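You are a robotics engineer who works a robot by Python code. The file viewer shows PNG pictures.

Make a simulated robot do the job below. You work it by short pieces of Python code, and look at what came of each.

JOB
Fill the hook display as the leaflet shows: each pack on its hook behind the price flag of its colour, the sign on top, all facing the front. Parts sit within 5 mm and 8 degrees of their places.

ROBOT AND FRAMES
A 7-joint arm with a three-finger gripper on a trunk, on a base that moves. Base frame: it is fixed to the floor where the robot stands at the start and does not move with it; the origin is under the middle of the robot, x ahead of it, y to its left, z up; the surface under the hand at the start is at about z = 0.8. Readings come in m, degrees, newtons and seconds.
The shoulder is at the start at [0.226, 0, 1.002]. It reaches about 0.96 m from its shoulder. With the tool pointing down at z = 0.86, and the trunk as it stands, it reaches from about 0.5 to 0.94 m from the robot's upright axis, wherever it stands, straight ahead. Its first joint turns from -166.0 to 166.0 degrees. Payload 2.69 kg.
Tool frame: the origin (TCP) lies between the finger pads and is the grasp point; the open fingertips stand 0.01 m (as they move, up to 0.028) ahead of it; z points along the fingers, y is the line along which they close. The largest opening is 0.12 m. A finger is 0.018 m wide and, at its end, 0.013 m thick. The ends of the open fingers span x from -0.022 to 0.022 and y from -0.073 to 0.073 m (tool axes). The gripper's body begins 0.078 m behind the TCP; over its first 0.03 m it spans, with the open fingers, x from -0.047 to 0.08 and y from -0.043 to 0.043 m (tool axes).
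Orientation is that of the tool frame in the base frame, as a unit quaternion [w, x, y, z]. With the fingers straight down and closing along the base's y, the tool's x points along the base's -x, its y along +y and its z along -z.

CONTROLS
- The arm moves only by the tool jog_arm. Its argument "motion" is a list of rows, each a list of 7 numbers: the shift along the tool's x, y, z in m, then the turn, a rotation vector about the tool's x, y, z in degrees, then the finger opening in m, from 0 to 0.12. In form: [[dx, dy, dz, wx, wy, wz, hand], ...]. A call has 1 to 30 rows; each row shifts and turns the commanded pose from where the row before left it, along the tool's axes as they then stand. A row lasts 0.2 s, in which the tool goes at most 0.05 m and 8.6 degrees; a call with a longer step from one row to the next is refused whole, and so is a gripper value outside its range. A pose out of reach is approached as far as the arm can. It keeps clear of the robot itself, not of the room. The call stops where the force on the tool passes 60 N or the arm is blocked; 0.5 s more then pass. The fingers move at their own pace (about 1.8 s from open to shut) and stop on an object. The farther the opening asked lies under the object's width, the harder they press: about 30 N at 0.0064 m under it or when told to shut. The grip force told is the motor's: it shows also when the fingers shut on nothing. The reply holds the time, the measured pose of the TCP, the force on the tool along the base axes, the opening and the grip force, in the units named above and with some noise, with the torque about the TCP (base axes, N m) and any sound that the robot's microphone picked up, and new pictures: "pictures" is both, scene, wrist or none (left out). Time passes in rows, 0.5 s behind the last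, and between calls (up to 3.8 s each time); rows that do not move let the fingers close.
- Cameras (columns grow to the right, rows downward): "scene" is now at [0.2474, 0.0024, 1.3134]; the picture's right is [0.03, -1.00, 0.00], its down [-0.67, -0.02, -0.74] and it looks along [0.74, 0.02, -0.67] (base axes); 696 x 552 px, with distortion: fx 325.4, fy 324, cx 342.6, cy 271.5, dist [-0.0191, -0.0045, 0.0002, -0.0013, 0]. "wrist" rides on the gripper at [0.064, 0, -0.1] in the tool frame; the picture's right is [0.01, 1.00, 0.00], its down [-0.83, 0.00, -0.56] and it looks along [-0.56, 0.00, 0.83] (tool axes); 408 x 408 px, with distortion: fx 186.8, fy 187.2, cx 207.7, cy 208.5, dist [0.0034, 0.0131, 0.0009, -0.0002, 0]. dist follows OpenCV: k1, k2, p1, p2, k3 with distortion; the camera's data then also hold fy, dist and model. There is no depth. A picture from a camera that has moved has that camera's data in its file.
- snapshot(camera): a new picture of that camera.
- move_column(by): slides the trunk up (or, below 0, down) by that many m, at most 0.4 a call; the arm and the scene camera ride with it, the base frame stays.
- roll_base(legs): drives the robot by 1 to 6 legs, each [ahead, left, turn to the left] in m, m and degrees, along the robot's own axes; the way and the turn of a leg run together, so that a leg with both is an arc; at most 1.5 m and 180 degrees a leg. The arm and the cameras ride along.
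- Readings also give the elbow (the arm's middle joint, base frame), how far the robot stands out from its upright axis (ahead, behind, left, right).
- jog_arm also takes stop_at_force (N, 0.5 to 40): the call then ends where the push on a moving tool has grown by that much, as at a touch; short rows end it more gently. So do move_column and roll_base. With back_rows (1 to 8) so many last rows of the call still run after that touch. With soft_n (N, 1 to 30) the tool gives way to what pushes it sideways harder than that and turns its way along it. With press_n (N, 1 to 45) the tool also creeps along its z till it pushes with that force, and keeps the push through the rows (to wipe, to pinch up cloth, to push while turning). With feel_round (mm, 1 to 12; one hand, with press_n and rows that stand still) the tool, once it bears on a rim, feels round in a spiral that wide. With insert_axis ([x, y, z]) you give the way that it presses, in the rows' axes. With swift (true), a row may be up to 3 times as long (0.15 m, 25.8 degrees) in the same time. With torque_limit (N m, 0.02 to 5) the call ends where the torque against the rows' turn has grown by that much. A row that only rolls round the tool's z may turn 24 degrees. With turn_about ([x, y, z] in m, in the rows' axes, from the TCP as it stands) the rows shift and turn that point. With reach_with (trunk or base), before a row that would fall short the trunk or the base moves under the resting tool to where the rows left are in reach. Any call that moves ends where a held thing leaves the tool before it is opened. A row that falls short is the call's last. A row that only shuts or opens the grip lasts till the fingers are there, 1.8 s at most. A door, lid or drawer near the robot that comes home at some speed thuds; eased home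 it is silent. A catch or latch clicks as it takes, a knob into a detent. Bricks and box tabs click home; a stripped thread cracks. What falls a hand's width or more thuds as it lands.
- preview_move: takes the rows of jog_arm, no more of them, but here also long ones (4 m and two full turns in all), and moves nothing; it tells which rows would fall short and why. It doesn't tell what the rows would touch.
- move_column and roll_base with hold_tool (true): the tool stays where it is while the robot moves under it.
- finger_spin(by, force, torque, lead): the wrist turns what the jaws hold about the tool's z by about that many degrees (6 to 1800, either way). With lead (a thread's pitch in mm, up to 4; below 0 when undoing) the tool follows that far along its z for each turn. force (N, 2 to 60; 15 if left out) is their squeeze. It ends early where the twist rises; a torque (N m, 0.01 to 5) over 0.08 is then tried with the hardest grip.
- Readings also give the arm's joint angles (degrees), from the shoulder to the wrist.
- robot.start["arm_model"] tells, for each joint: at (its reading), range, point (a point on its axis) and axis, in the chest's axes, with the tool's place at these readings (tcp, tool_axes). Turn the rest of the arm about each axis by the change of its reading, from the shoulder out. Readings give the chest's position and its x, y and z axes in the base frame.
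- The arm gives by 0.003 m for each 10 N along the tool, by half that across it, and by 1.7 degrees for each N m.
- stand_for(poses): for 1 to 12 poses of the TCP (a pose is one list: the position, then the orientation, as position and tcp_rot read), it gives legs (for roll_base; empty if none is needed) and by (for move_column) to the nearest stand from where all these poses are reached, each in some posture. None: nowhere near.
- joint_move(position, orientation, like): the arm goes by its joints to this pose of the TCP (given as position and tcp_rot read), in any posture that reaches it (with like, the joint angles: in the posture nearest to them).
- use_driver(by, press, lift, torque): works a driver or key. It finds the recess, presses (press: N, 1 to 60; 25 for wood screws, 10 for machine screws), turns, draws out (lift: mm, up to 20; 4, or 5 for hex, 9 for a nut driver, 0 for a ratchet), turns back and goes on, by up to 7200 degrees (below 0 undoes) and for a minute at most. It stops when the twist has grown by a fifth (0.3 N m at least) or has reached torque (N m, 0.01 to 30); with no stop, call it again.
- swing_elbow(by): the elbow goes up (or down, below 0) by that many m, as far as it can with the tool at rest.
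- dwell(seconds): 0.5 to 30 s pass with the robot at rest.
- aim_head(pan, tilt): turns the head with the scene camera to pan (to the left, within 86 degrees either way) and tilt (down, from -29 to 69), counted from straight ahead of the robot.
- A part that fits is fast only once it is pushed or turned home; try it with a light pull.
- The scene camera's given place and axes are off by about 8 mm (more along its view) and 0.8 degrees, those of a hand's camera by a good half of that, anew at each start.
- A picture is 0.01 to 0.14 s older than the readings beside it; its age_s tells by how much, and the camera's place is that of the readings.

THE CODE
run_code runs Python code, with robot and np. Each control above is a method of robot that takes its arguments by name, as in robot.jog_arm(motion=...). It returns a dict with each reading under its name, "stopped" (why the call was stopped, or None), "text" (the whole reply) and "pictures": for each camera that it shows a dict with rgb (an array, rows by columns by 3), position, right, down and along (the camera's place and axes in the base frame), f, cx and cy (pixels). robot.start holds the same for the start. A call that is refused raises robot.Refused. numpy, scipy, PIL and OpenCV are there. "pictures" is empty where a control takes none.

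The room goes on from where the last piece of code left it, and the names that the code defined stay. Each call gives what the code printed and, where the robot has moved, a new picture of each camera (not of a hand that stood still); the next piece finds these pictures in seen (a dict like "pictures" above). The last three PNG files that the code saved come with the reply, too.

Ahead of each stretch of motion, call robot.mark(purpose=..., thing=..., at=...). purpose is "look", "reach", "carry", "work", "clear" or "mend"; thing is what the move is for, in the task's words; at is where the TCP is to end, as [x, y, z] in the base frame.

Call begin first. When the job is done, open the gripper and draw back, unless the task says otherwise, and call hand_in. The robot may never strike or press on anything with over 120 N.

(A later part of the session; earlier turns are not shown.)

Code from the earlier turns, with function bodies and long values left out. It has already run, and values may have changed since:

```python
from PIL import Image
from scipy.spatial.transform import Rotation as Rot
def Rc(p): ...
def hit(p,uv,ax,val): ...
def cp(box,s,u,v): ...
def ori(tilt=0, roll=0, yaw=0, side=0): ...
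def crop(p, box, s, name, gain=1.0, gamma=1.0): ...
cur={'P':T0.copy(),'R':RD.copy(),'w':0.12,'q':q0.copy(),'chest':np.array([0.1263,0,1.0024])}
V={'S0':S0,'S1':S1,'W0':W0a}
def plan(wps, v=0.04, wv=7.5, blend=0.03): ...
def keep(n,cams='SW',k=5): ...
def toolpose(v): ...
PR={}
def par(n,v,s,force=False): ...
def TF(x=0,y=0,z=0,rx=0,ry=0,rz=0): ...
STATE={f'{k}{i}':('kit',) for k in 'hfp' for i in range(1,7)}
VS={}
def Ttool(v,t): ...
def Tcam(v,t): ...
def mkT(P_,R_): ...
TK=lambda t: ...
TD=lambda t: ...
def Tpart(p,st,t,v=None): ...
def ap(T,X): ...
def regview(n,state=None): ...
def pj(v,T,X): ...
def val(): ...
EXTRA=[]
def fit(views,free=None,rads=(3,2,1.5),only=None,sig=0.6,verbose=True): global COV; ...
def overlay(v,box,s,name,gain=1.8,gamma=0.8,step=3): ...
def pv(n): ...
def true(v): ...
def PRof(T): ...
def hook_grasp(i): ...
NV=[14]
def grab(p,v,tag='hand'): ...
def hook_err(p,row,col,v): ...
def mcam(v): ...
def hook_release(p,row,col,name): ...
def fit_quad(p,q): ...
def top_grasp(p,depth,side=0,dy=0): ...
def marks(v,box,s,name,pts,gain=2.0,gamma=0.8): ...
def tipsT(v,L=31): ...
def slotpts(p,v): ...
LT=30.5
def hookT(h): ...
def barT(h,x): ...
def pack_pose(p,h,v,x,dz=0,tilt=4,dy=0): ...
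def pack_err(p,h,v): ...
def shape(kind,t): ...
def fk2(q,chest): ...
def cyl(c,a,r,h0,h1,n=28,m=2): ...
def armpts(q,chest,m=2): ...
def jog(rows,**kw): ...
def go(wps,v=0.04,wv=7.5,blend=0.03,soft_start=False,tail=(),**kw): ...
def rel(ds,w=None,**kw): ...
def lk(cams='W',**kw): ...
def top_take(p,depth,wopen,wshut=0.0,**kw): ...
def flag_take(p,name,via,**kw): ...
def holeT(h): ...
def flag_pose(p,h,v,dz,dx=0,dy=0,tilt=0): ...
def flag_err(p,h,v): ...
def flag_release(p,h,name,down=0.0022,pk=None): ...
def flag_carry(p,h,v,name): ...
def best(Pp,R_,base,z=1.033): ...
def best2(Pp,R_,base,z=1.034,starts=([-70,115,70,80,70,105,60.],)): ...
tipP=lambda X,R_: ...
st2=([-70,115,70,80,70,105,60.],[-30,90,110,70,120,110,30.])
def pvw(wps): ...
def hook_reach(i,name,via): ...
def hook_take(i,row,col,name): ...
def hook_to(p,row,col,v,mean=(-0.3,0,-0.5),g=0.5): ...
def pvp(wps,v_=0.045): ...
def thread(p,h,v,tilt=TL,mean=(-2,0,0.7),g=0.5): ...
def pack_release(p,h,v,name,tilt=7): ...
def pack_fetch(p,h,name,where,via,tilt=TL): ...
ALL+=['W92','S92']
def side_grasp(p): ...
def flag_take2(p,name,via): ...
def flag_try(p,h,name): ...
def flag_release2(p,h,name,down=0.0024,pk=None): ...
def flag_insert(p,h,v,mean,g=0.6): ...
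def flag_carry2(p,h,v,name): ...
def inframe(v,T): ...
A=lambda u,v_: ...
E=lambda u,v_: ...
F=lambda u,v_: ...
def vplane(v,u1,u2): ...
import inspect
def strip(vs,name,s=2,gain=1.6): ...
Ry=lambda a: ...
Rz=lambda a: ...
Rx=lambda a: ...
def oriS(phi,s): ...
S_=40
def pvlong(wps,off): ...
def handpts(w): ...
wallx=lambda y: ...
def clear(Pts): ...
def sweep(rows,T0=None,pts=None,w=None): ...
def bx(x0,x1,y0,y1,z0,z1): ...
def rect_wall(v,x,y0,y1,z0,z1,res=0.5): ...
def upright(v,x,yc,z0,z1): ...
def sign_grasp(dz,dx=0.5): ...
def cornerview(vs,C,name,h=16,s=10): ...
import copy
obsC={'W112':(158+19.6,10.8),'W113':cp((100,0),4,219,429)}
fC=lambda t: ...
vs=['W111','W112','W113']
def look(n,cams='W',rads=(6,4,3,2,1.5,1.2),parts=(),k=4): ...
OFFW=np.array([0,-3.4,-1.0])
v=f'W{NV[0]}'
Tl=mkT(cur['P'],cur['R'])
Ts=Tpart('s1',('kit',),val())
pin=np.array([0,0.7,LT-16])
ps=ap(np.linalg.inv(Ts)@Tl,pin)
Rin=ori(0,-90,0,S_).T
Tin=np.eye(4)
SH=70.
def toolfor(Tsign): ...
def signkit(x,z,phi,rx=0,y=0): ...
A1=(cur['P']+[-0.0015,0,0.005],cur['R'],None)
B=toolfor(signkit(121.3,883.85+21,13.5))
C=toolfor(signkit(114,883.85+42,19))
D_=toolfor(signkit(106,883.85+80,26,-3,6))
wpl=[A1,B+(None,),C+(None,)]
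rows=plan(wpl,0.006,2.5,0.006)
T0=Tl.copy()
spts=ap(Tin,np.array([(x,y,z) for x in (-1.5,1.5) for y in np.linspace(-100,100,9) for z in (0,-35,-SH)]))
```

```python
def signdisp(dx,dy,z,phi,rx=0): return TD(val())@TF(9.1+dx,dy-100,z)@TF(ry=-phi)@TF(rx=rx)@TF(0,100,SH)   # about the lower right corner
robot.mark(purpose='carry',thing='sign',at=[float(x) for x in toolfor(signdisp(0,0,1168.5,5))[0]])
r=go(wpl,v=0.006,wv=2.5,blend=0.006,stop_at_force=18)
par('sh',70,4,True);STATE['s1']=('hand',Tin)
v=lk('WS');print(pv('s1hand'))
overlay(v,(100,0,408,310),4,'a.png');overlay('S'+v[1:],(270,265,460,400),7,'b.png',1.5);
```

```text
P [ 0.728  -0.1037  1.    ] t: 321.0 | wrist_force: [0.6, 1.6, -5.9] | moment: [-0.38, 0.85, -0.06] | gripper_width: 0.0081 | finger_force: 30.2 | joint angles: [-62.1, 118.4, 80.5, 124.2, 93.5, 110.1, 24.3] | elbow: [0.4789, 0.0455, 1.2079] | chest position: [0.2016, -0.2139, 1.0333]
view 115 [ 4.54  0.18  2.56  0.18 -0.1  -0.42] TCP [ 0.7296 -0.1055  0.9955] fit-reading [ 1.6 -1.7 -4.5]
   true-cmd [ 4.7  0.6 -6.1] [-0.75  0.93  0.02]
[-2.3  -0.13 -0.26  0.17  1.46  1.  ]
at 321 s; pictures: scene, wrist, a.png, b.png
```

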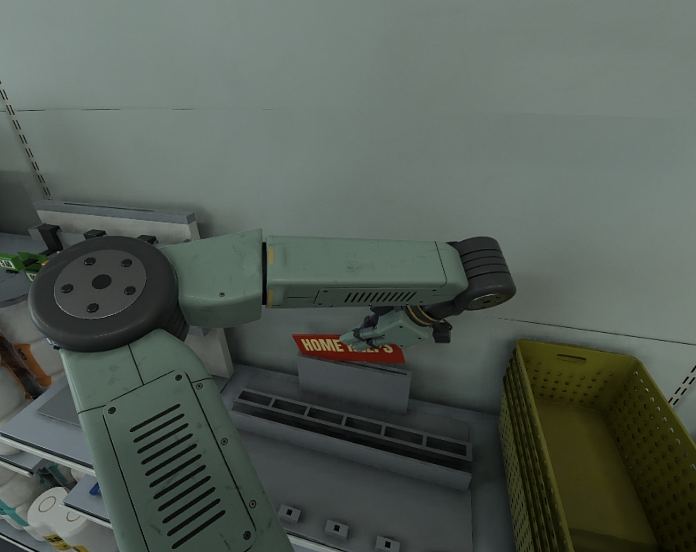

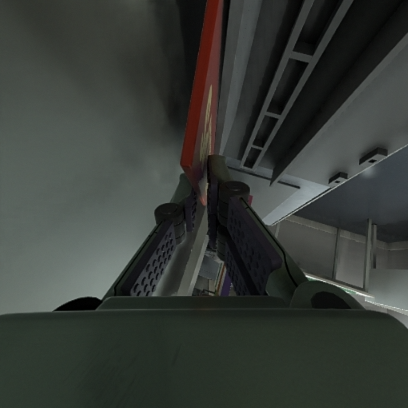

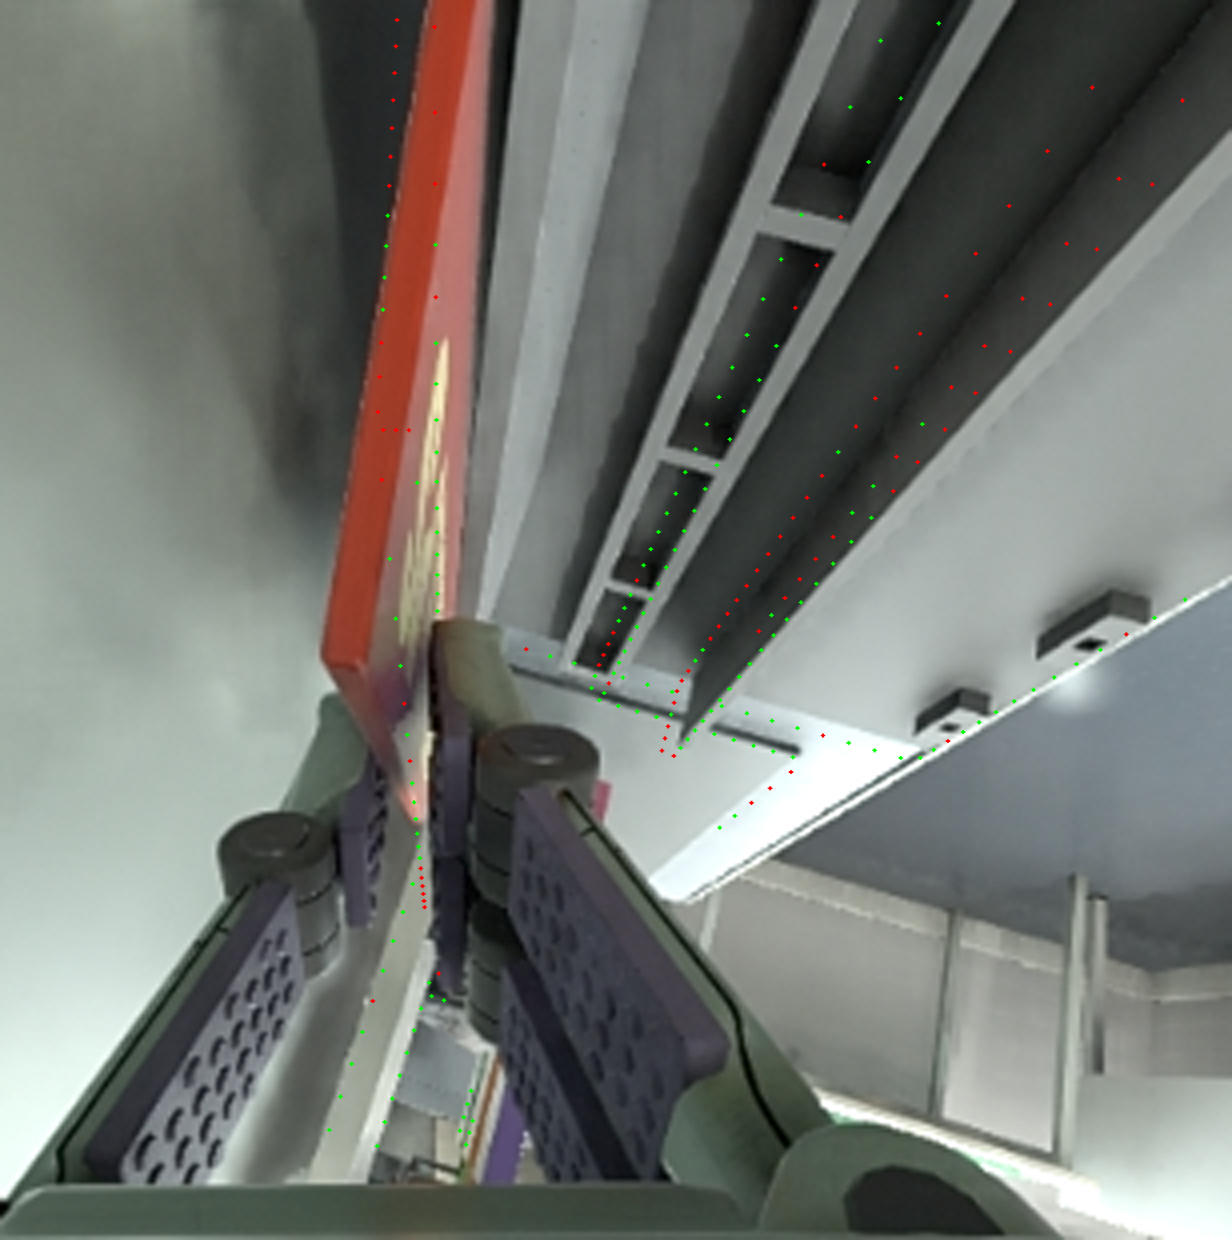

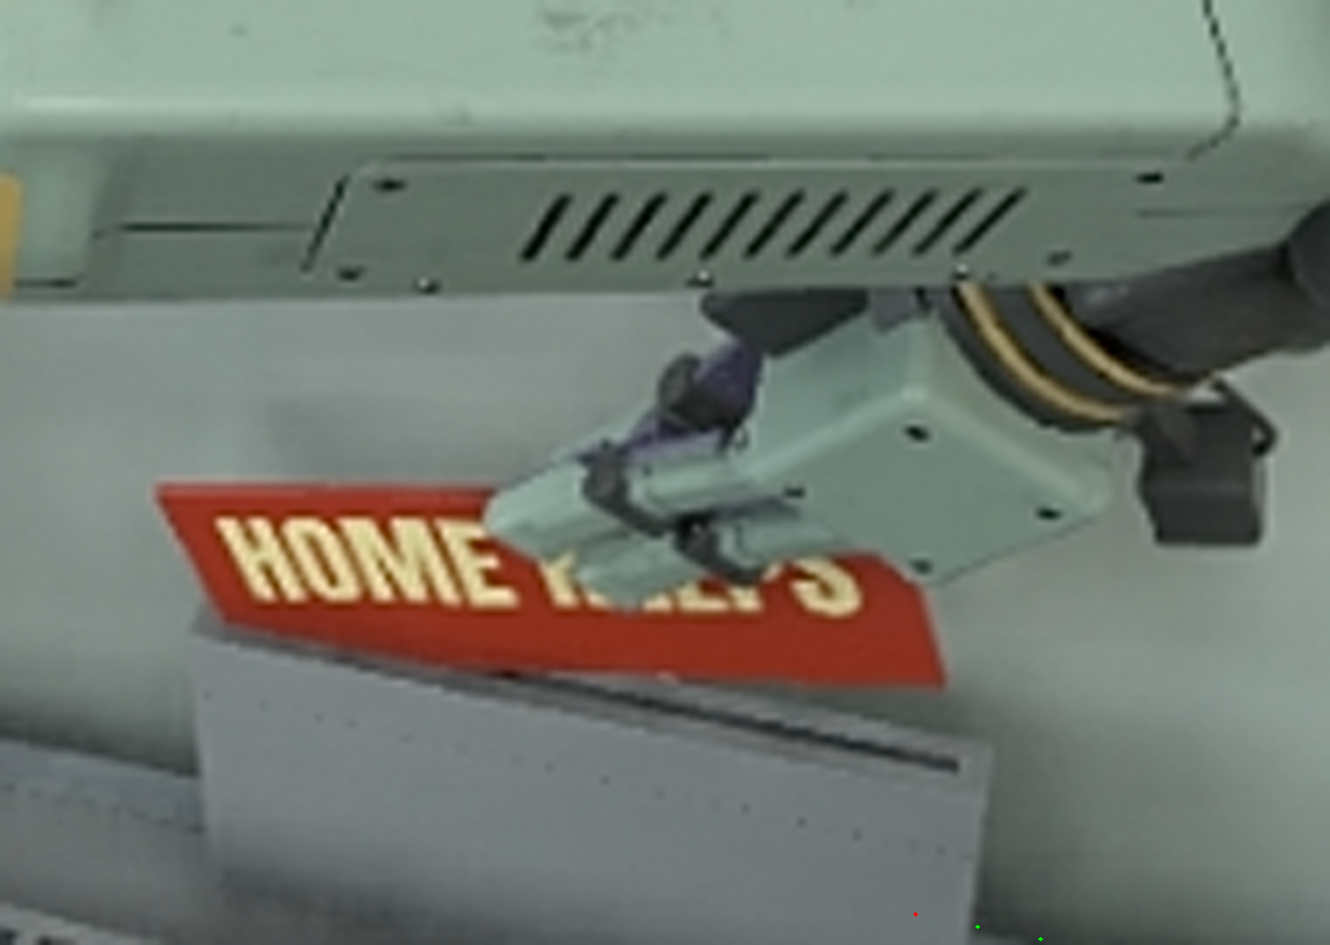

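```python
crop(V['S114'],(190,320,500,552),5,'a.png',1.8,0.8);crop(V['S115'],(190,320,500,552),5,'b.png',1.8,0.8);crop(V['W115'],(150,0,408,260),5,'c.png',1.5,0.8);print(cur['r']['text'])
```

```text
t: 321.0
position: [0.7285, -0.1048, 1.0005]
tcp_rot: [-0.337, 0.698, -0.616, -0.135]
wrist_force: [0.6, 1.6, -5.9]
moment: [-0.38, 0.85, -0.06]
gripper_width: 0.0081
finger_force: 30.2
joint angles: [-62.1, 118.4, 80.5, 124.2, 93.5, 110.1, 24.3]
elbow: [0.4789, 0.0455, 1.2079]
joints allow a turn about the tool's z of: [150.0, -190.0]
trunk travel left (down, up): [-0.611, 0.003]
robot x, y, heading: [0.0743, -0.2162, 0.1]
stands out: [0.679, 0.306, 0.335, 0.306]
chest position: [0.2016, -0.2139, 1.0333]
chest axes: [[1.0, 0.0023, -0.0007], [-0.0023, 1.0, -0.0002], [0.0007, 0.0002, 1.0]]
head pan, tilt: [15.0, 30.1]
at 321 s; pictures: a.png, b.png, c.png
```

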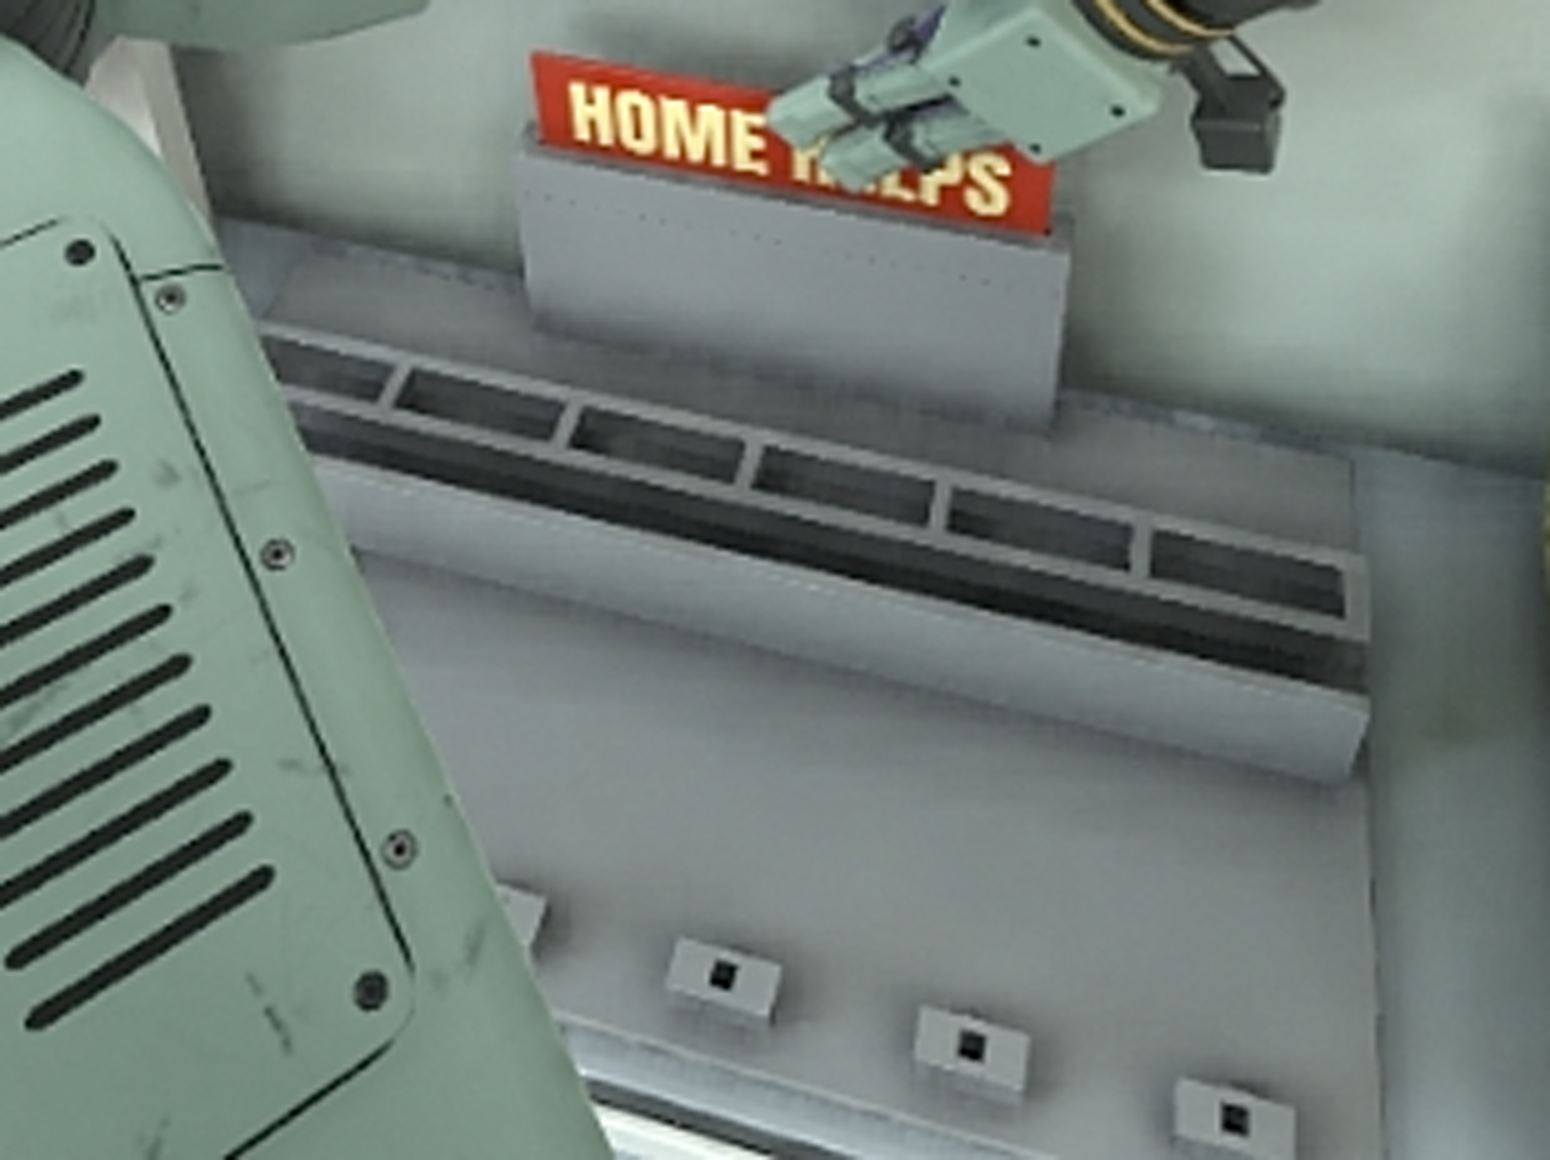

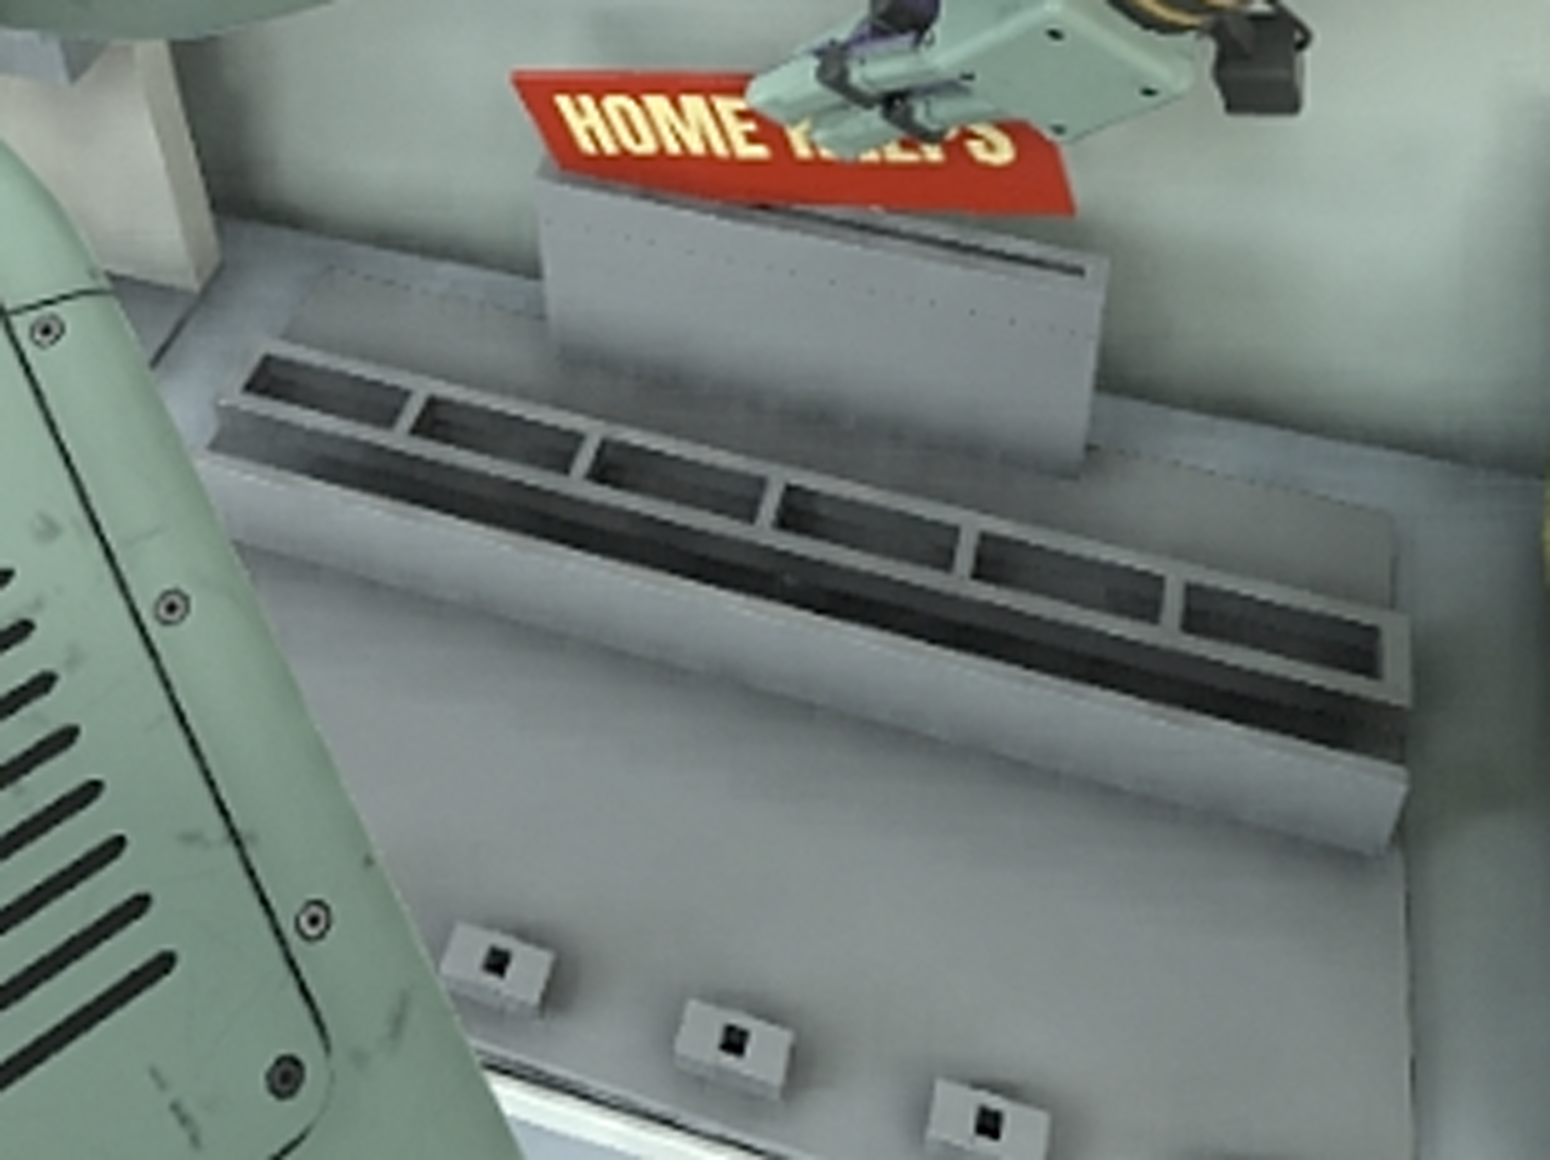

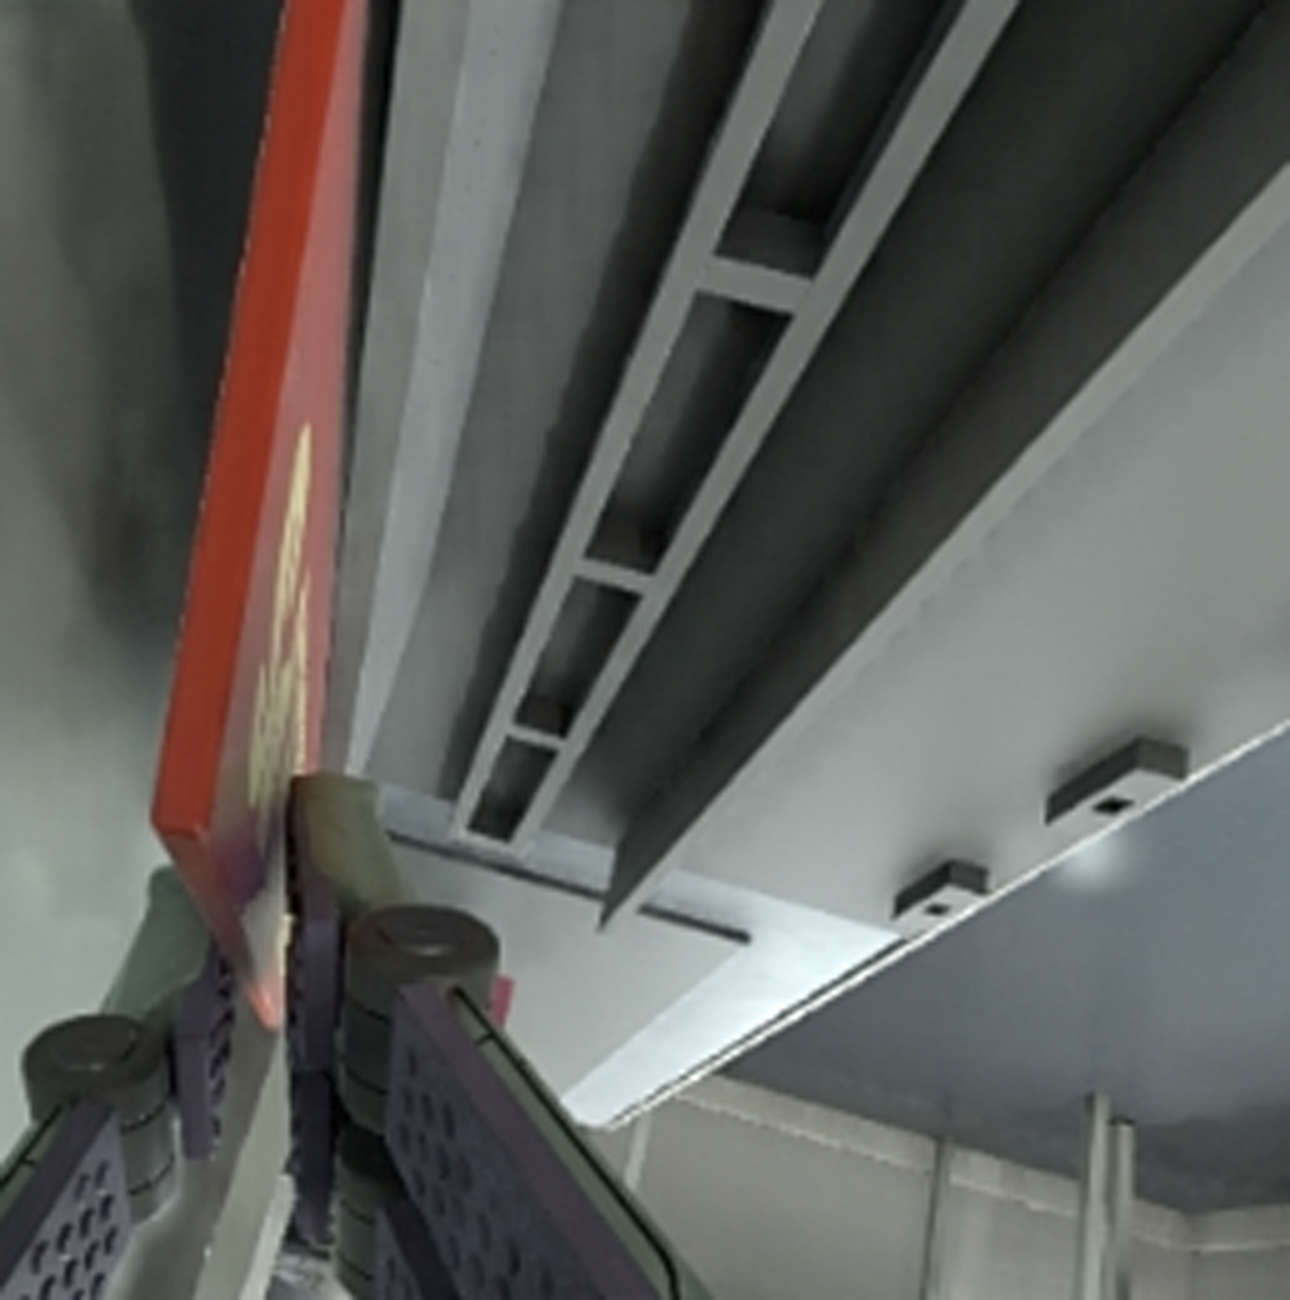

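```python
from scipy.optimize import least_squares
TK0=lambda t:TF(t['kx'],t['ky'],rz=t['kyaw'])
TK=lambda t:TK0(t)@TF(*[t['k2'+c] for c in 'xyzabc'])
for c,s_ in zip('xyzabc',(10,10,3,1,2,3)): par('k2'+c,0,s_,True)
o=V['W115']['Tt'][:3,:3].T@OFFW
for i in range(6): PR[f'W115.{i}']=[o[i],o[i],1.0] if i<3 else [0.,0.,0.15];PR[f'S115.{i}'][0]=0
bS=(190,320);t=val()
old=[((723,975),809),((972,1046),809),((1069,251),907),((512,150),907),((1367,697),845.7),((751,463),817),((1140,547),817),((396,386),817)]
new=[(734,1040),(989,1123),(1107,293),(537,180),(1407,772),(771,503),(1173,600),(412,412)]
Xo=np.array([hit(mcam('S113'),cp(bS,5,*u),2,z/1000)*1000 for u,z in old]);Xk=ap(np.linalg.inv(TK0(t)),Xo)
s=least_squares(lambda p:(pj('S115',Tcam('S115',t),ap(TK0(t)@TF(p[0],p[1],rz=p[2]),Xk))-np.array([cp(bS,5,*u) for u in new])).ravel(),[0,0,0]);print(s.x,np.round(s.fun,1))
PR['k2x'][:2]=[s.x[0]]*2;PR['k2y'][:2]=[s.x[1]]*2;PR['k2c'][:2]=[s.x[2]]*2
fit(['W115','S115'],free=lambda n:n.startswith(('k2','W115','S115')),only=('K','D'),rads=(4,3,2,1.5,1.2));t=val()
print({c:(round(t['k2'+c],2),round(COV['k2'+c],2)) for c in 'xyzabc'},Ttool('W115',t)[:3,3]-V['W115']['Tt'][:3,3])
def fitsign(T0,ptobs,lineobs,sh0=70,fixsh=False,prior=None):
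    t=val()
    def res(p):
        T=T0@TF(*p[:6]);sh=sh0 if fixsh else p[6];f=lambda X:ap(T,np.array([X[0]*1.5,X[1]*100,X[2]*sh],float));out=[[(p[6]-sh0)/20]]
        for v,X,uv in ptobs: out.append((pj(v,Tcam(v,t),f(X))-uv)*(1 if v[0]=='S' else 0.7))
        for v,Xa,Xb,uv in lineobs:
            u=pj(v,Tcam(v,t),np.array([f(Xa)*(1-k)+f(Xb)*k for k in (0.02,0.5)]));d=u[1]-u[0];d/=np.linalg.norm(d);e=np.array(uv)-u[0];out.append([(d[0]*e[1]-d[1]*e[0])*(1 if v[0]=='S' else 0.7)])
        if prior is not None: out.append(np.array(p[:6])/prior)
        return np.concatenate(out)
    s=least_squares(res,np.r_[np.zeros(6)+1e-3,sh0]);print('res',np.round(s.fun,1),'sh',s.x[6]);return T0@TF(*s.x[:6])
bW=(150,0)
Tsg=fitsign(Ttool('W115',t)@Tin@TF(rx=-12),[('S115',(0,1,0),cp(bS,5,512,73)),('S115',(-1,-1,-1),cp(bS,5,1076,214)),('W115',(-1,-1,0),cp(bW,5,208,828)),('W115',(1,-1,0),cp(bW,5,154,826)),('W115',(0,1,0),cp(bW,5,273,1027))],
  [('S115',(-1,1,0),(-1,1,-1),cp(bS,5,558,168)),('S115',(-1,-1,-1),(-1,1,-1),cp(bS,5,820,205)),('S115',(1,1,0),(1,-1,0),cp(bS,5,740,73)),('W115',(1,-1,0),(1,-1,-1),cp(bW,5,285,0)),('W115',(-1,-1,0),(-1,-1,-1),cp(bW,5,347,0))])
np.set_printoptions(suppress=True,precision=3)
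Tk=np.linalg.inv(TK(t))@Tsg;print('sign in kit',Tk[:3,3],Rot.from_matrix(Tk[:3,:3]).as_euler('ZYX',degrees=True));print(ap(Tk,np.array([(0,100,0),(0,100,-70),(0,-100,-70),(0,-100,0.)])))
Tt=np.linalg.inv(Tsg)@Ttool('W115',t);print('tool in sign',Rot.from_matrix(Tt[:3,:3]@ori(0,-90).T).as_euler('ZYX',degrees=True),ap(Tt,np.array([(0,0.7,28.5),(20,0.7,28.5),(-6,0.7,28.5),(-20,.7,28.5)])))
Tt=np.linalg.inv(TK(t))@Ttool('W115',t);print('tool in kit',Tt[:3,3],Rot.from_matrix(Tt[:3,:3]@ori(0,-90).T).as_euler('ZYX',degrees=True),'normal',-Tt[:3,1])
STATE['s1']=('free115',Tsg);VS['W115']['s1']=VS['S115']['s1']=STATE['s1']
for i in range(6): par(f's1free115.{i}',0,2)
overlay('W115',(100,0,408,310),4,'a.png');overlay('S115',(190,320,500,552),5,'b.png',1.6);
```

```text
[-13.8317  -9.9283  -1.6633] [-0.1  0.   0.1  0.3 -0.6  0.3 -0.4 -0.8  0.1 -0.4  0.5 -0.1 -0.   0.3  0.4  0.2]
rad 4 n 209 free 18 med 0.459 -> 0.329
rad 3 n 201 free 18 med 0.303 -> 0.252
rad 2 n 194 free 18 med 0.223 -> 0.182
rad 1.5 n 198 free 18 med 0.174 -> 0.16
rad 1.2 n 196 free 18 med 0.158 -> 0.141
{'x': (np.float64(-16.34), np.float64(3.27)), 'y': (np.float64(-12.77), np.float64(2.79)), 'z': (np.float64(-0.49), np.float64(0.82)), 'a': (np.float64(-0.12), np.float64(0.23)), 'b': (np.float64(0.13), np.float64(0.21)), 'c': (np.float64(-1.48), np.float64(0.11))} [-1.0128 -3.6944 -1.6268]
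res [-0.  -0.2  0.1  0.3  0.1 -0.6  0.3  0.5 -0.4  0.2  0.   0.3 -0.2  0.1 -1.1  1.1] sh 69.07708673985674
sign in kit [108.98   16.987 983.034] [  0.568  -8.705 -14.037]
[[ 111.688  114.033  959.058]
 [ 122.134   97.157  891.931]
 [ 116.717  -96.934  939.883]
 [ 106.272  -80.058 1007.01 ]]
tool in sign [-1.274 -9.142 53.907] [[ -0.281 -16.756  -9.475]
 [  2.024 -28.592 -25.431]
 [ -0.973 -13.205  -4.688]
 [ -2.586  -4.92    6.481]]
tool in kit [104.091 -19.863 999.059] [  1.607 -17.878  39.528] normal [0.951 0.027 0.307]
at 321 s; pictures: a.png, b.png
```

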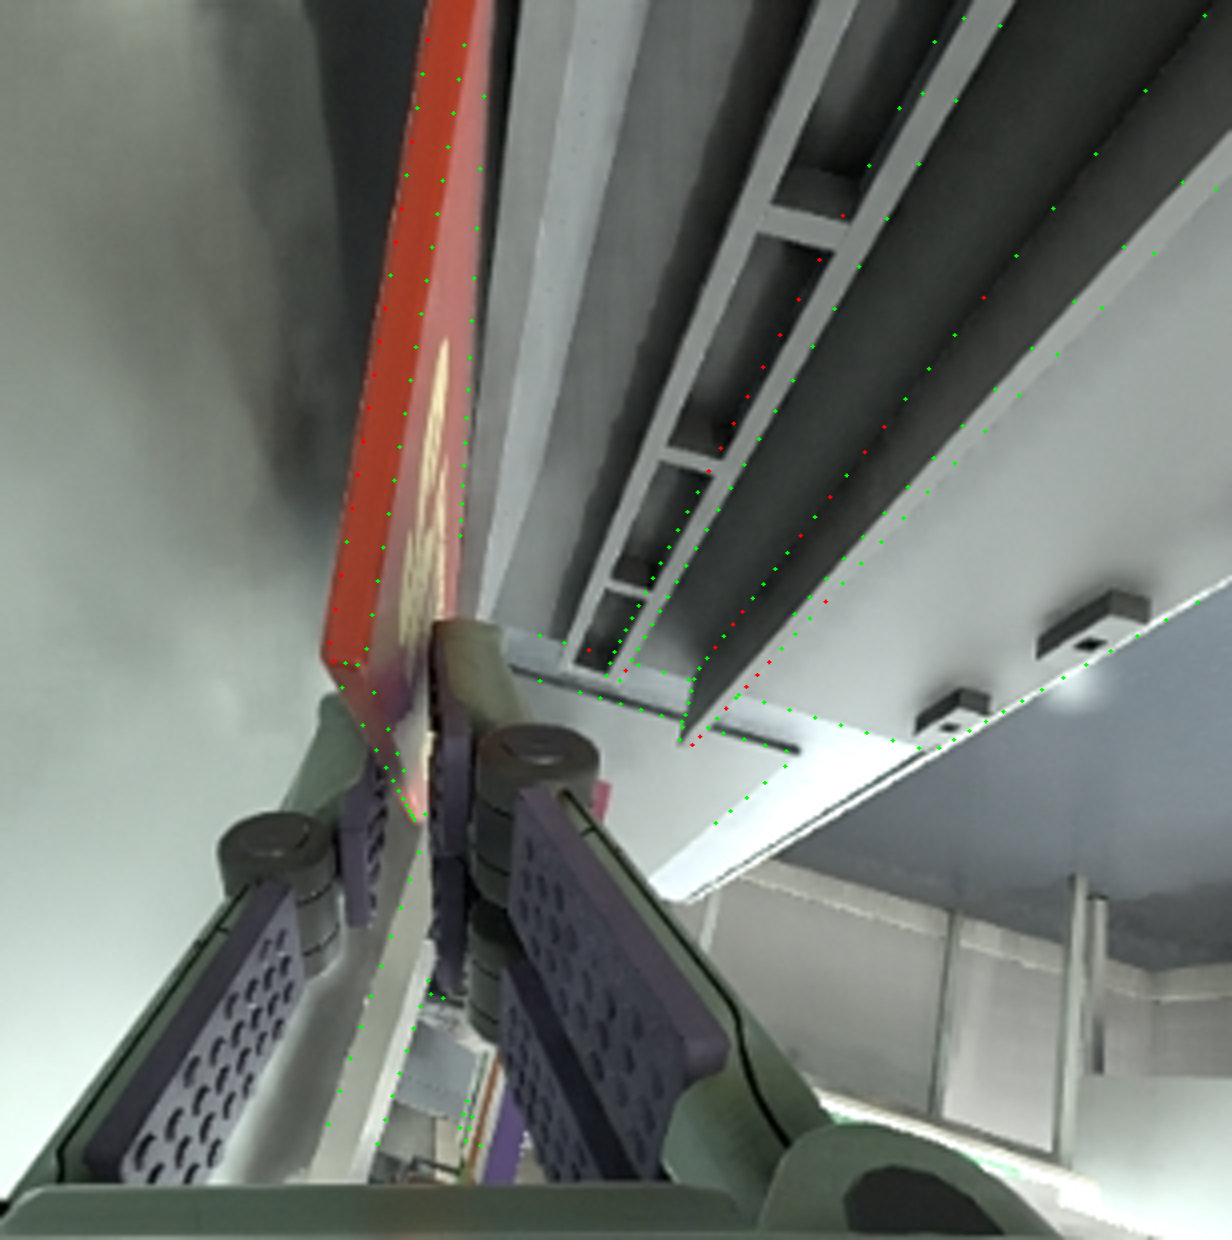

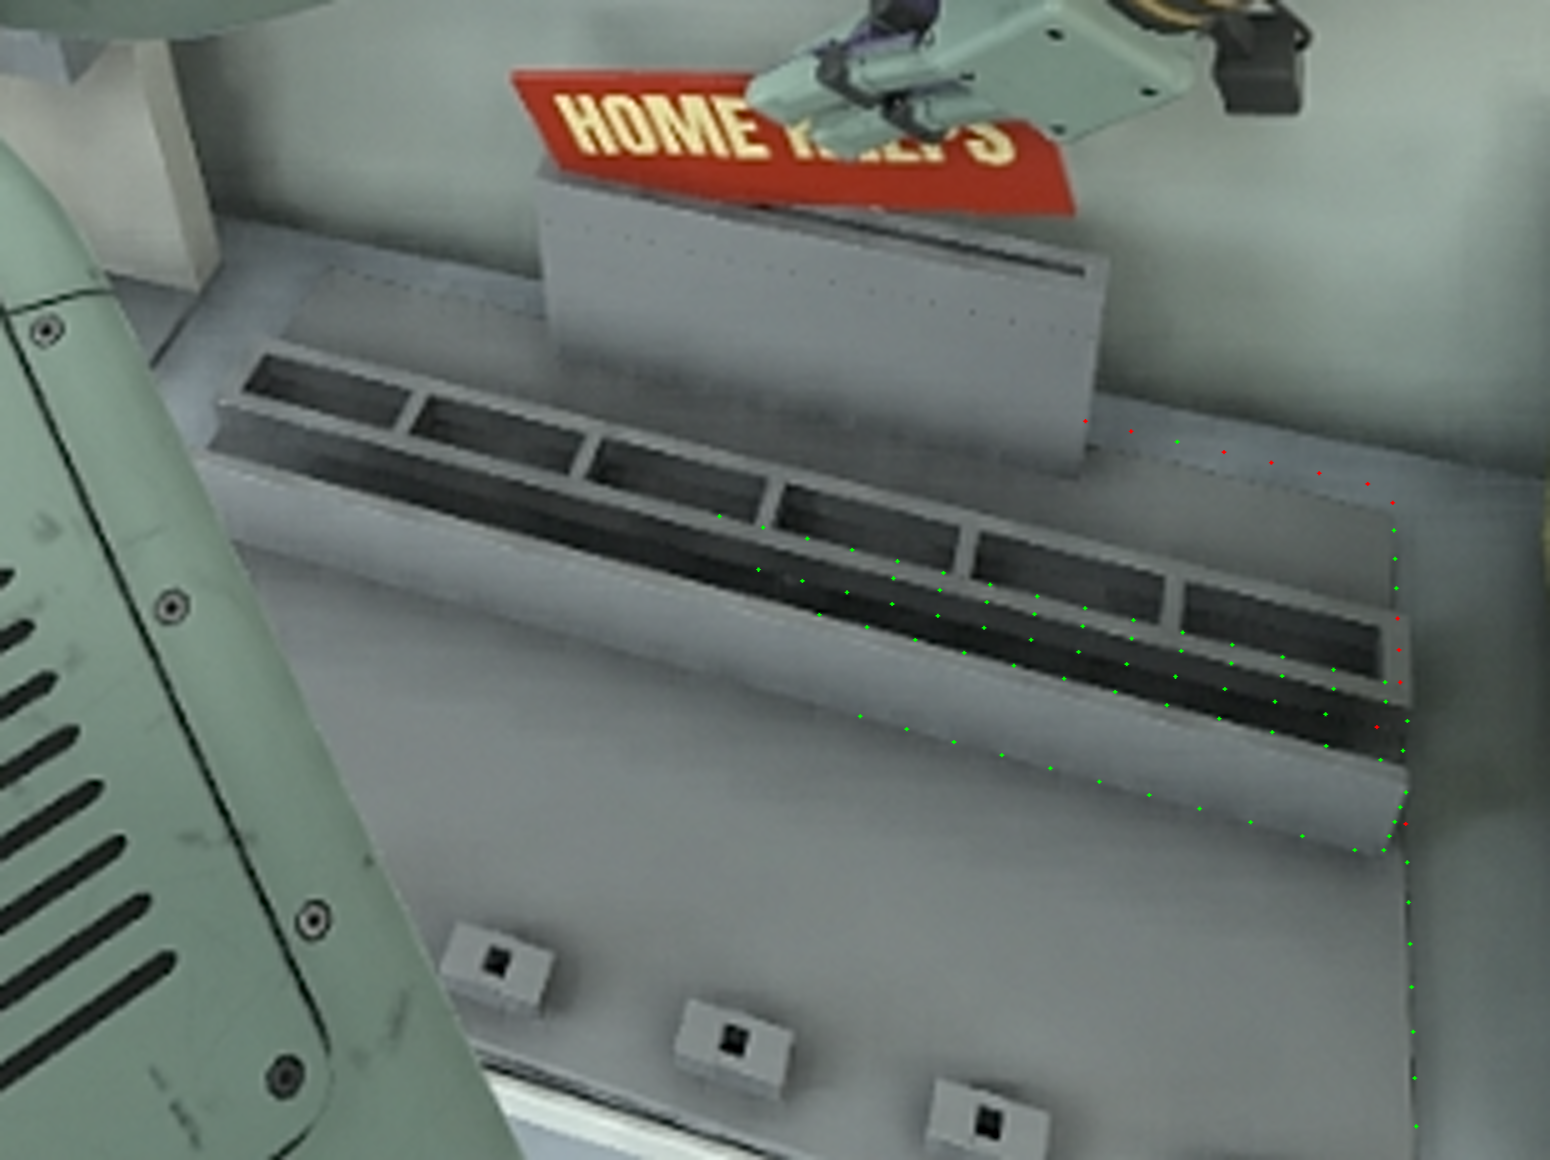

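```python
t=val();Tt=np.linalg.inv(Tsg)@Ttool('W115',t)
pin=np.array([12,0.7,LT-15]);ps=ap(Tt,pin);print(ps);ps[0]=0
Rin=ori(0,-90,0,53.9).T;Tin2=np.eye(4);Tin2[:3,:3]=Rin;Tin2[:3,3]=pin-Rin@ps
Tin=Tin2
cur['P'],cur['R']=C[0].copy(),C[1].copy()
def signL(x,y,z,phi,psi,yaw=0): return TK(val())@TF(x,y,z)@TF(rz=yaw)@TF(ry=-phi)@TF(rx=psi)@TF(0,-100,SH)   # about the lower left corner
BASE=(0.0743,-0.2155)
def pvrows(poses,off=(0,0,0)):
    rows=[];p0=cur['P'];R0=cur['R']
    for p,R_ in poses:
        p=p-np.array(off);rows.append([float(x) for x in list(R0.T@(p-p0))+list(np.degrees(Rot.from_matrix(R0.T@R_).as_rotvec()))+[0.0]]);p0=p;R0=R_
    return robot.preview_move(motion=rows)['text']
for psi in (-14,-20,-26):
    for phi in (4,6.5):
        U=toolfor(signL(121.3,97.2+(psi+14)*0.3,892,phi,psi));U2=toolfor(signL(121.0,97.2+(psi+14)*0.3,911,phi+3,psi))
        print(psi,phi,U[0],best2(*U,BASE,starts=st2),best2(*U2,BASE,starts=st2)[0],round(clear(ap(mkT(*U),handpts(0.003)))['wall'],1),pvrows([U,U2])[:330])
```

```text
[ -0.348 -34.333 -11.487]
-14 4 [ 0.737 -0.107  1.   ] (3.3, array([-57., 121.,  86., 115.,  86., 112.,  36.])) 2.6 4.7 every row is in reach
-14 6.5 [ 0.733 -0.107  1.   ] (3.7, array([-58., 120.,  85., 117.,  87., 111.,  34.])) 3.1 11.2 every row is in reach
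-20 4 [ 0.737 -0.097  1.012] (4.8, array([-61., 119.,  81., 113.,  84., 110.,  40.])) 4.3 5.6 every row is in reach
-20 6.5 [ 0.731 -0.097  1.011] (5.4, array([-63., 119.,  80., 116.,  85., 110.,  38.])) 4.9 12.9 every row is in reach
-26 4 [ 0.736 -0.086  1.022] (6.4, array([-66., 118.,  77., 112.,  82., 109.,  44.])) 6.0 6.4 every row is in reach
-26 6.5 [ 0.731 -0.086  1.021] (7.1, array([-67., 117.,  76., 114.,  83., 108.,  43.])) 6.8 14.5 every row is in reach
at 321 s; pictures: scene, wrist
```

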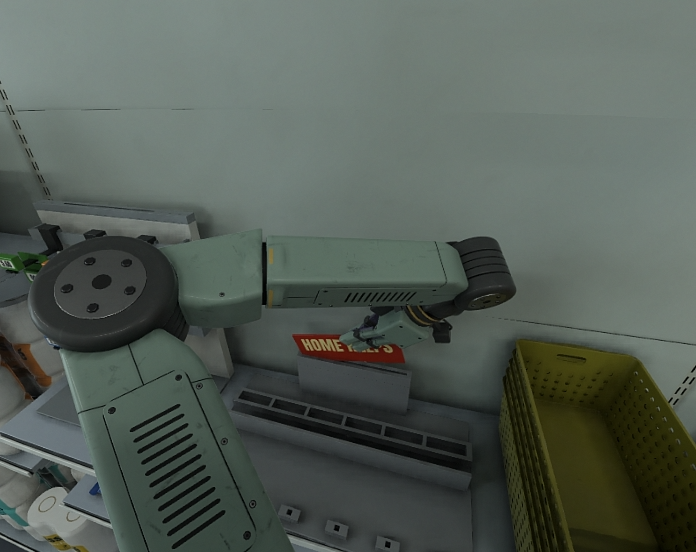

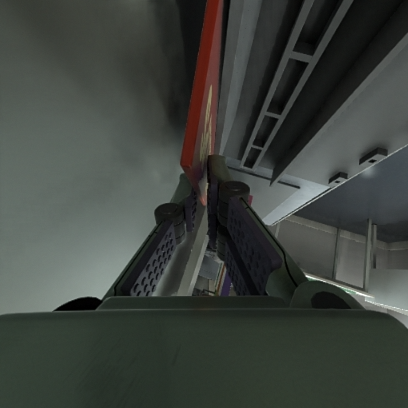

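```python
U=toolfor(signL(121.4,96.9,891.5,5.5,-14));print(U[0])
robot.mark(purpose='mend',thing='sign',at=[float(x) for x in U[0]])
r=go([U+(None,)],v=0.004,wv=2.0,tail=[[0,0,0,0,0,0,0.0]]*2)
STATE['s1']=('hand2',Tin)
NV[0]+=1;n=NV[0];keep(n,'WS',4);V[f'S{n}']['q']=cur['q'].copy();V[f'S{n}']['chest']=cur['chest'].copy();regview(n);v=f'W{n}'
o=V[v]['Tt'][:3,:3].T@OFFW
for i in range(6): PR[f'{v}.{i}']=[o[i],o[i],1.0] if i<3 else [0.,0.,0.15]
fit([v,f'S{n}'],free=lambda x:x.startswith(('k2',v,f'S{n}')),only=('K','D'),rads=(4,3,2,1.5,1.2),verbose=False);t=val()
print({c:round(t['k2'+c],2) for c in 'xyzabc'},Ttool(v,t)[:3,3])
overlay(v,(100,0,408,310),4,'a.png');crop(V[f'S{n}'],(190,300,500,532),5,'b.png',1.8,0.8);
```

```text
[ 0.735 -0.108  0.999]
P [ 0.734 -0.105  1.001] t: 323.4 | wrist_force: [1.8, 1.2, -0.6] | mean force: [1.51, 2.0, 1.2] | moment: [0.23, -0.07, -0.06] | gripper_width: 0.0041 | finger_force: 27.8 | joint angles: [-57.4, 118.8, 83.9, 116.4, 88.4, 113.7, 34.6] | elbow: [0.4977, 0.0329, 1.209] | chest position: [0.2012, -0.214, 1.0334]
{'x': np.float64(-14.82), 'y': np.float64(-13.77), 'z': np.float64(-0.53), 'a': np.float64(-0.19), 'b': np.float64(-0.04), 'c': np.float64(-1.51)} [ 733.519 -109.019  999.753]
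at 323 s; pictures: scene, wrist, a.png, b.png
```

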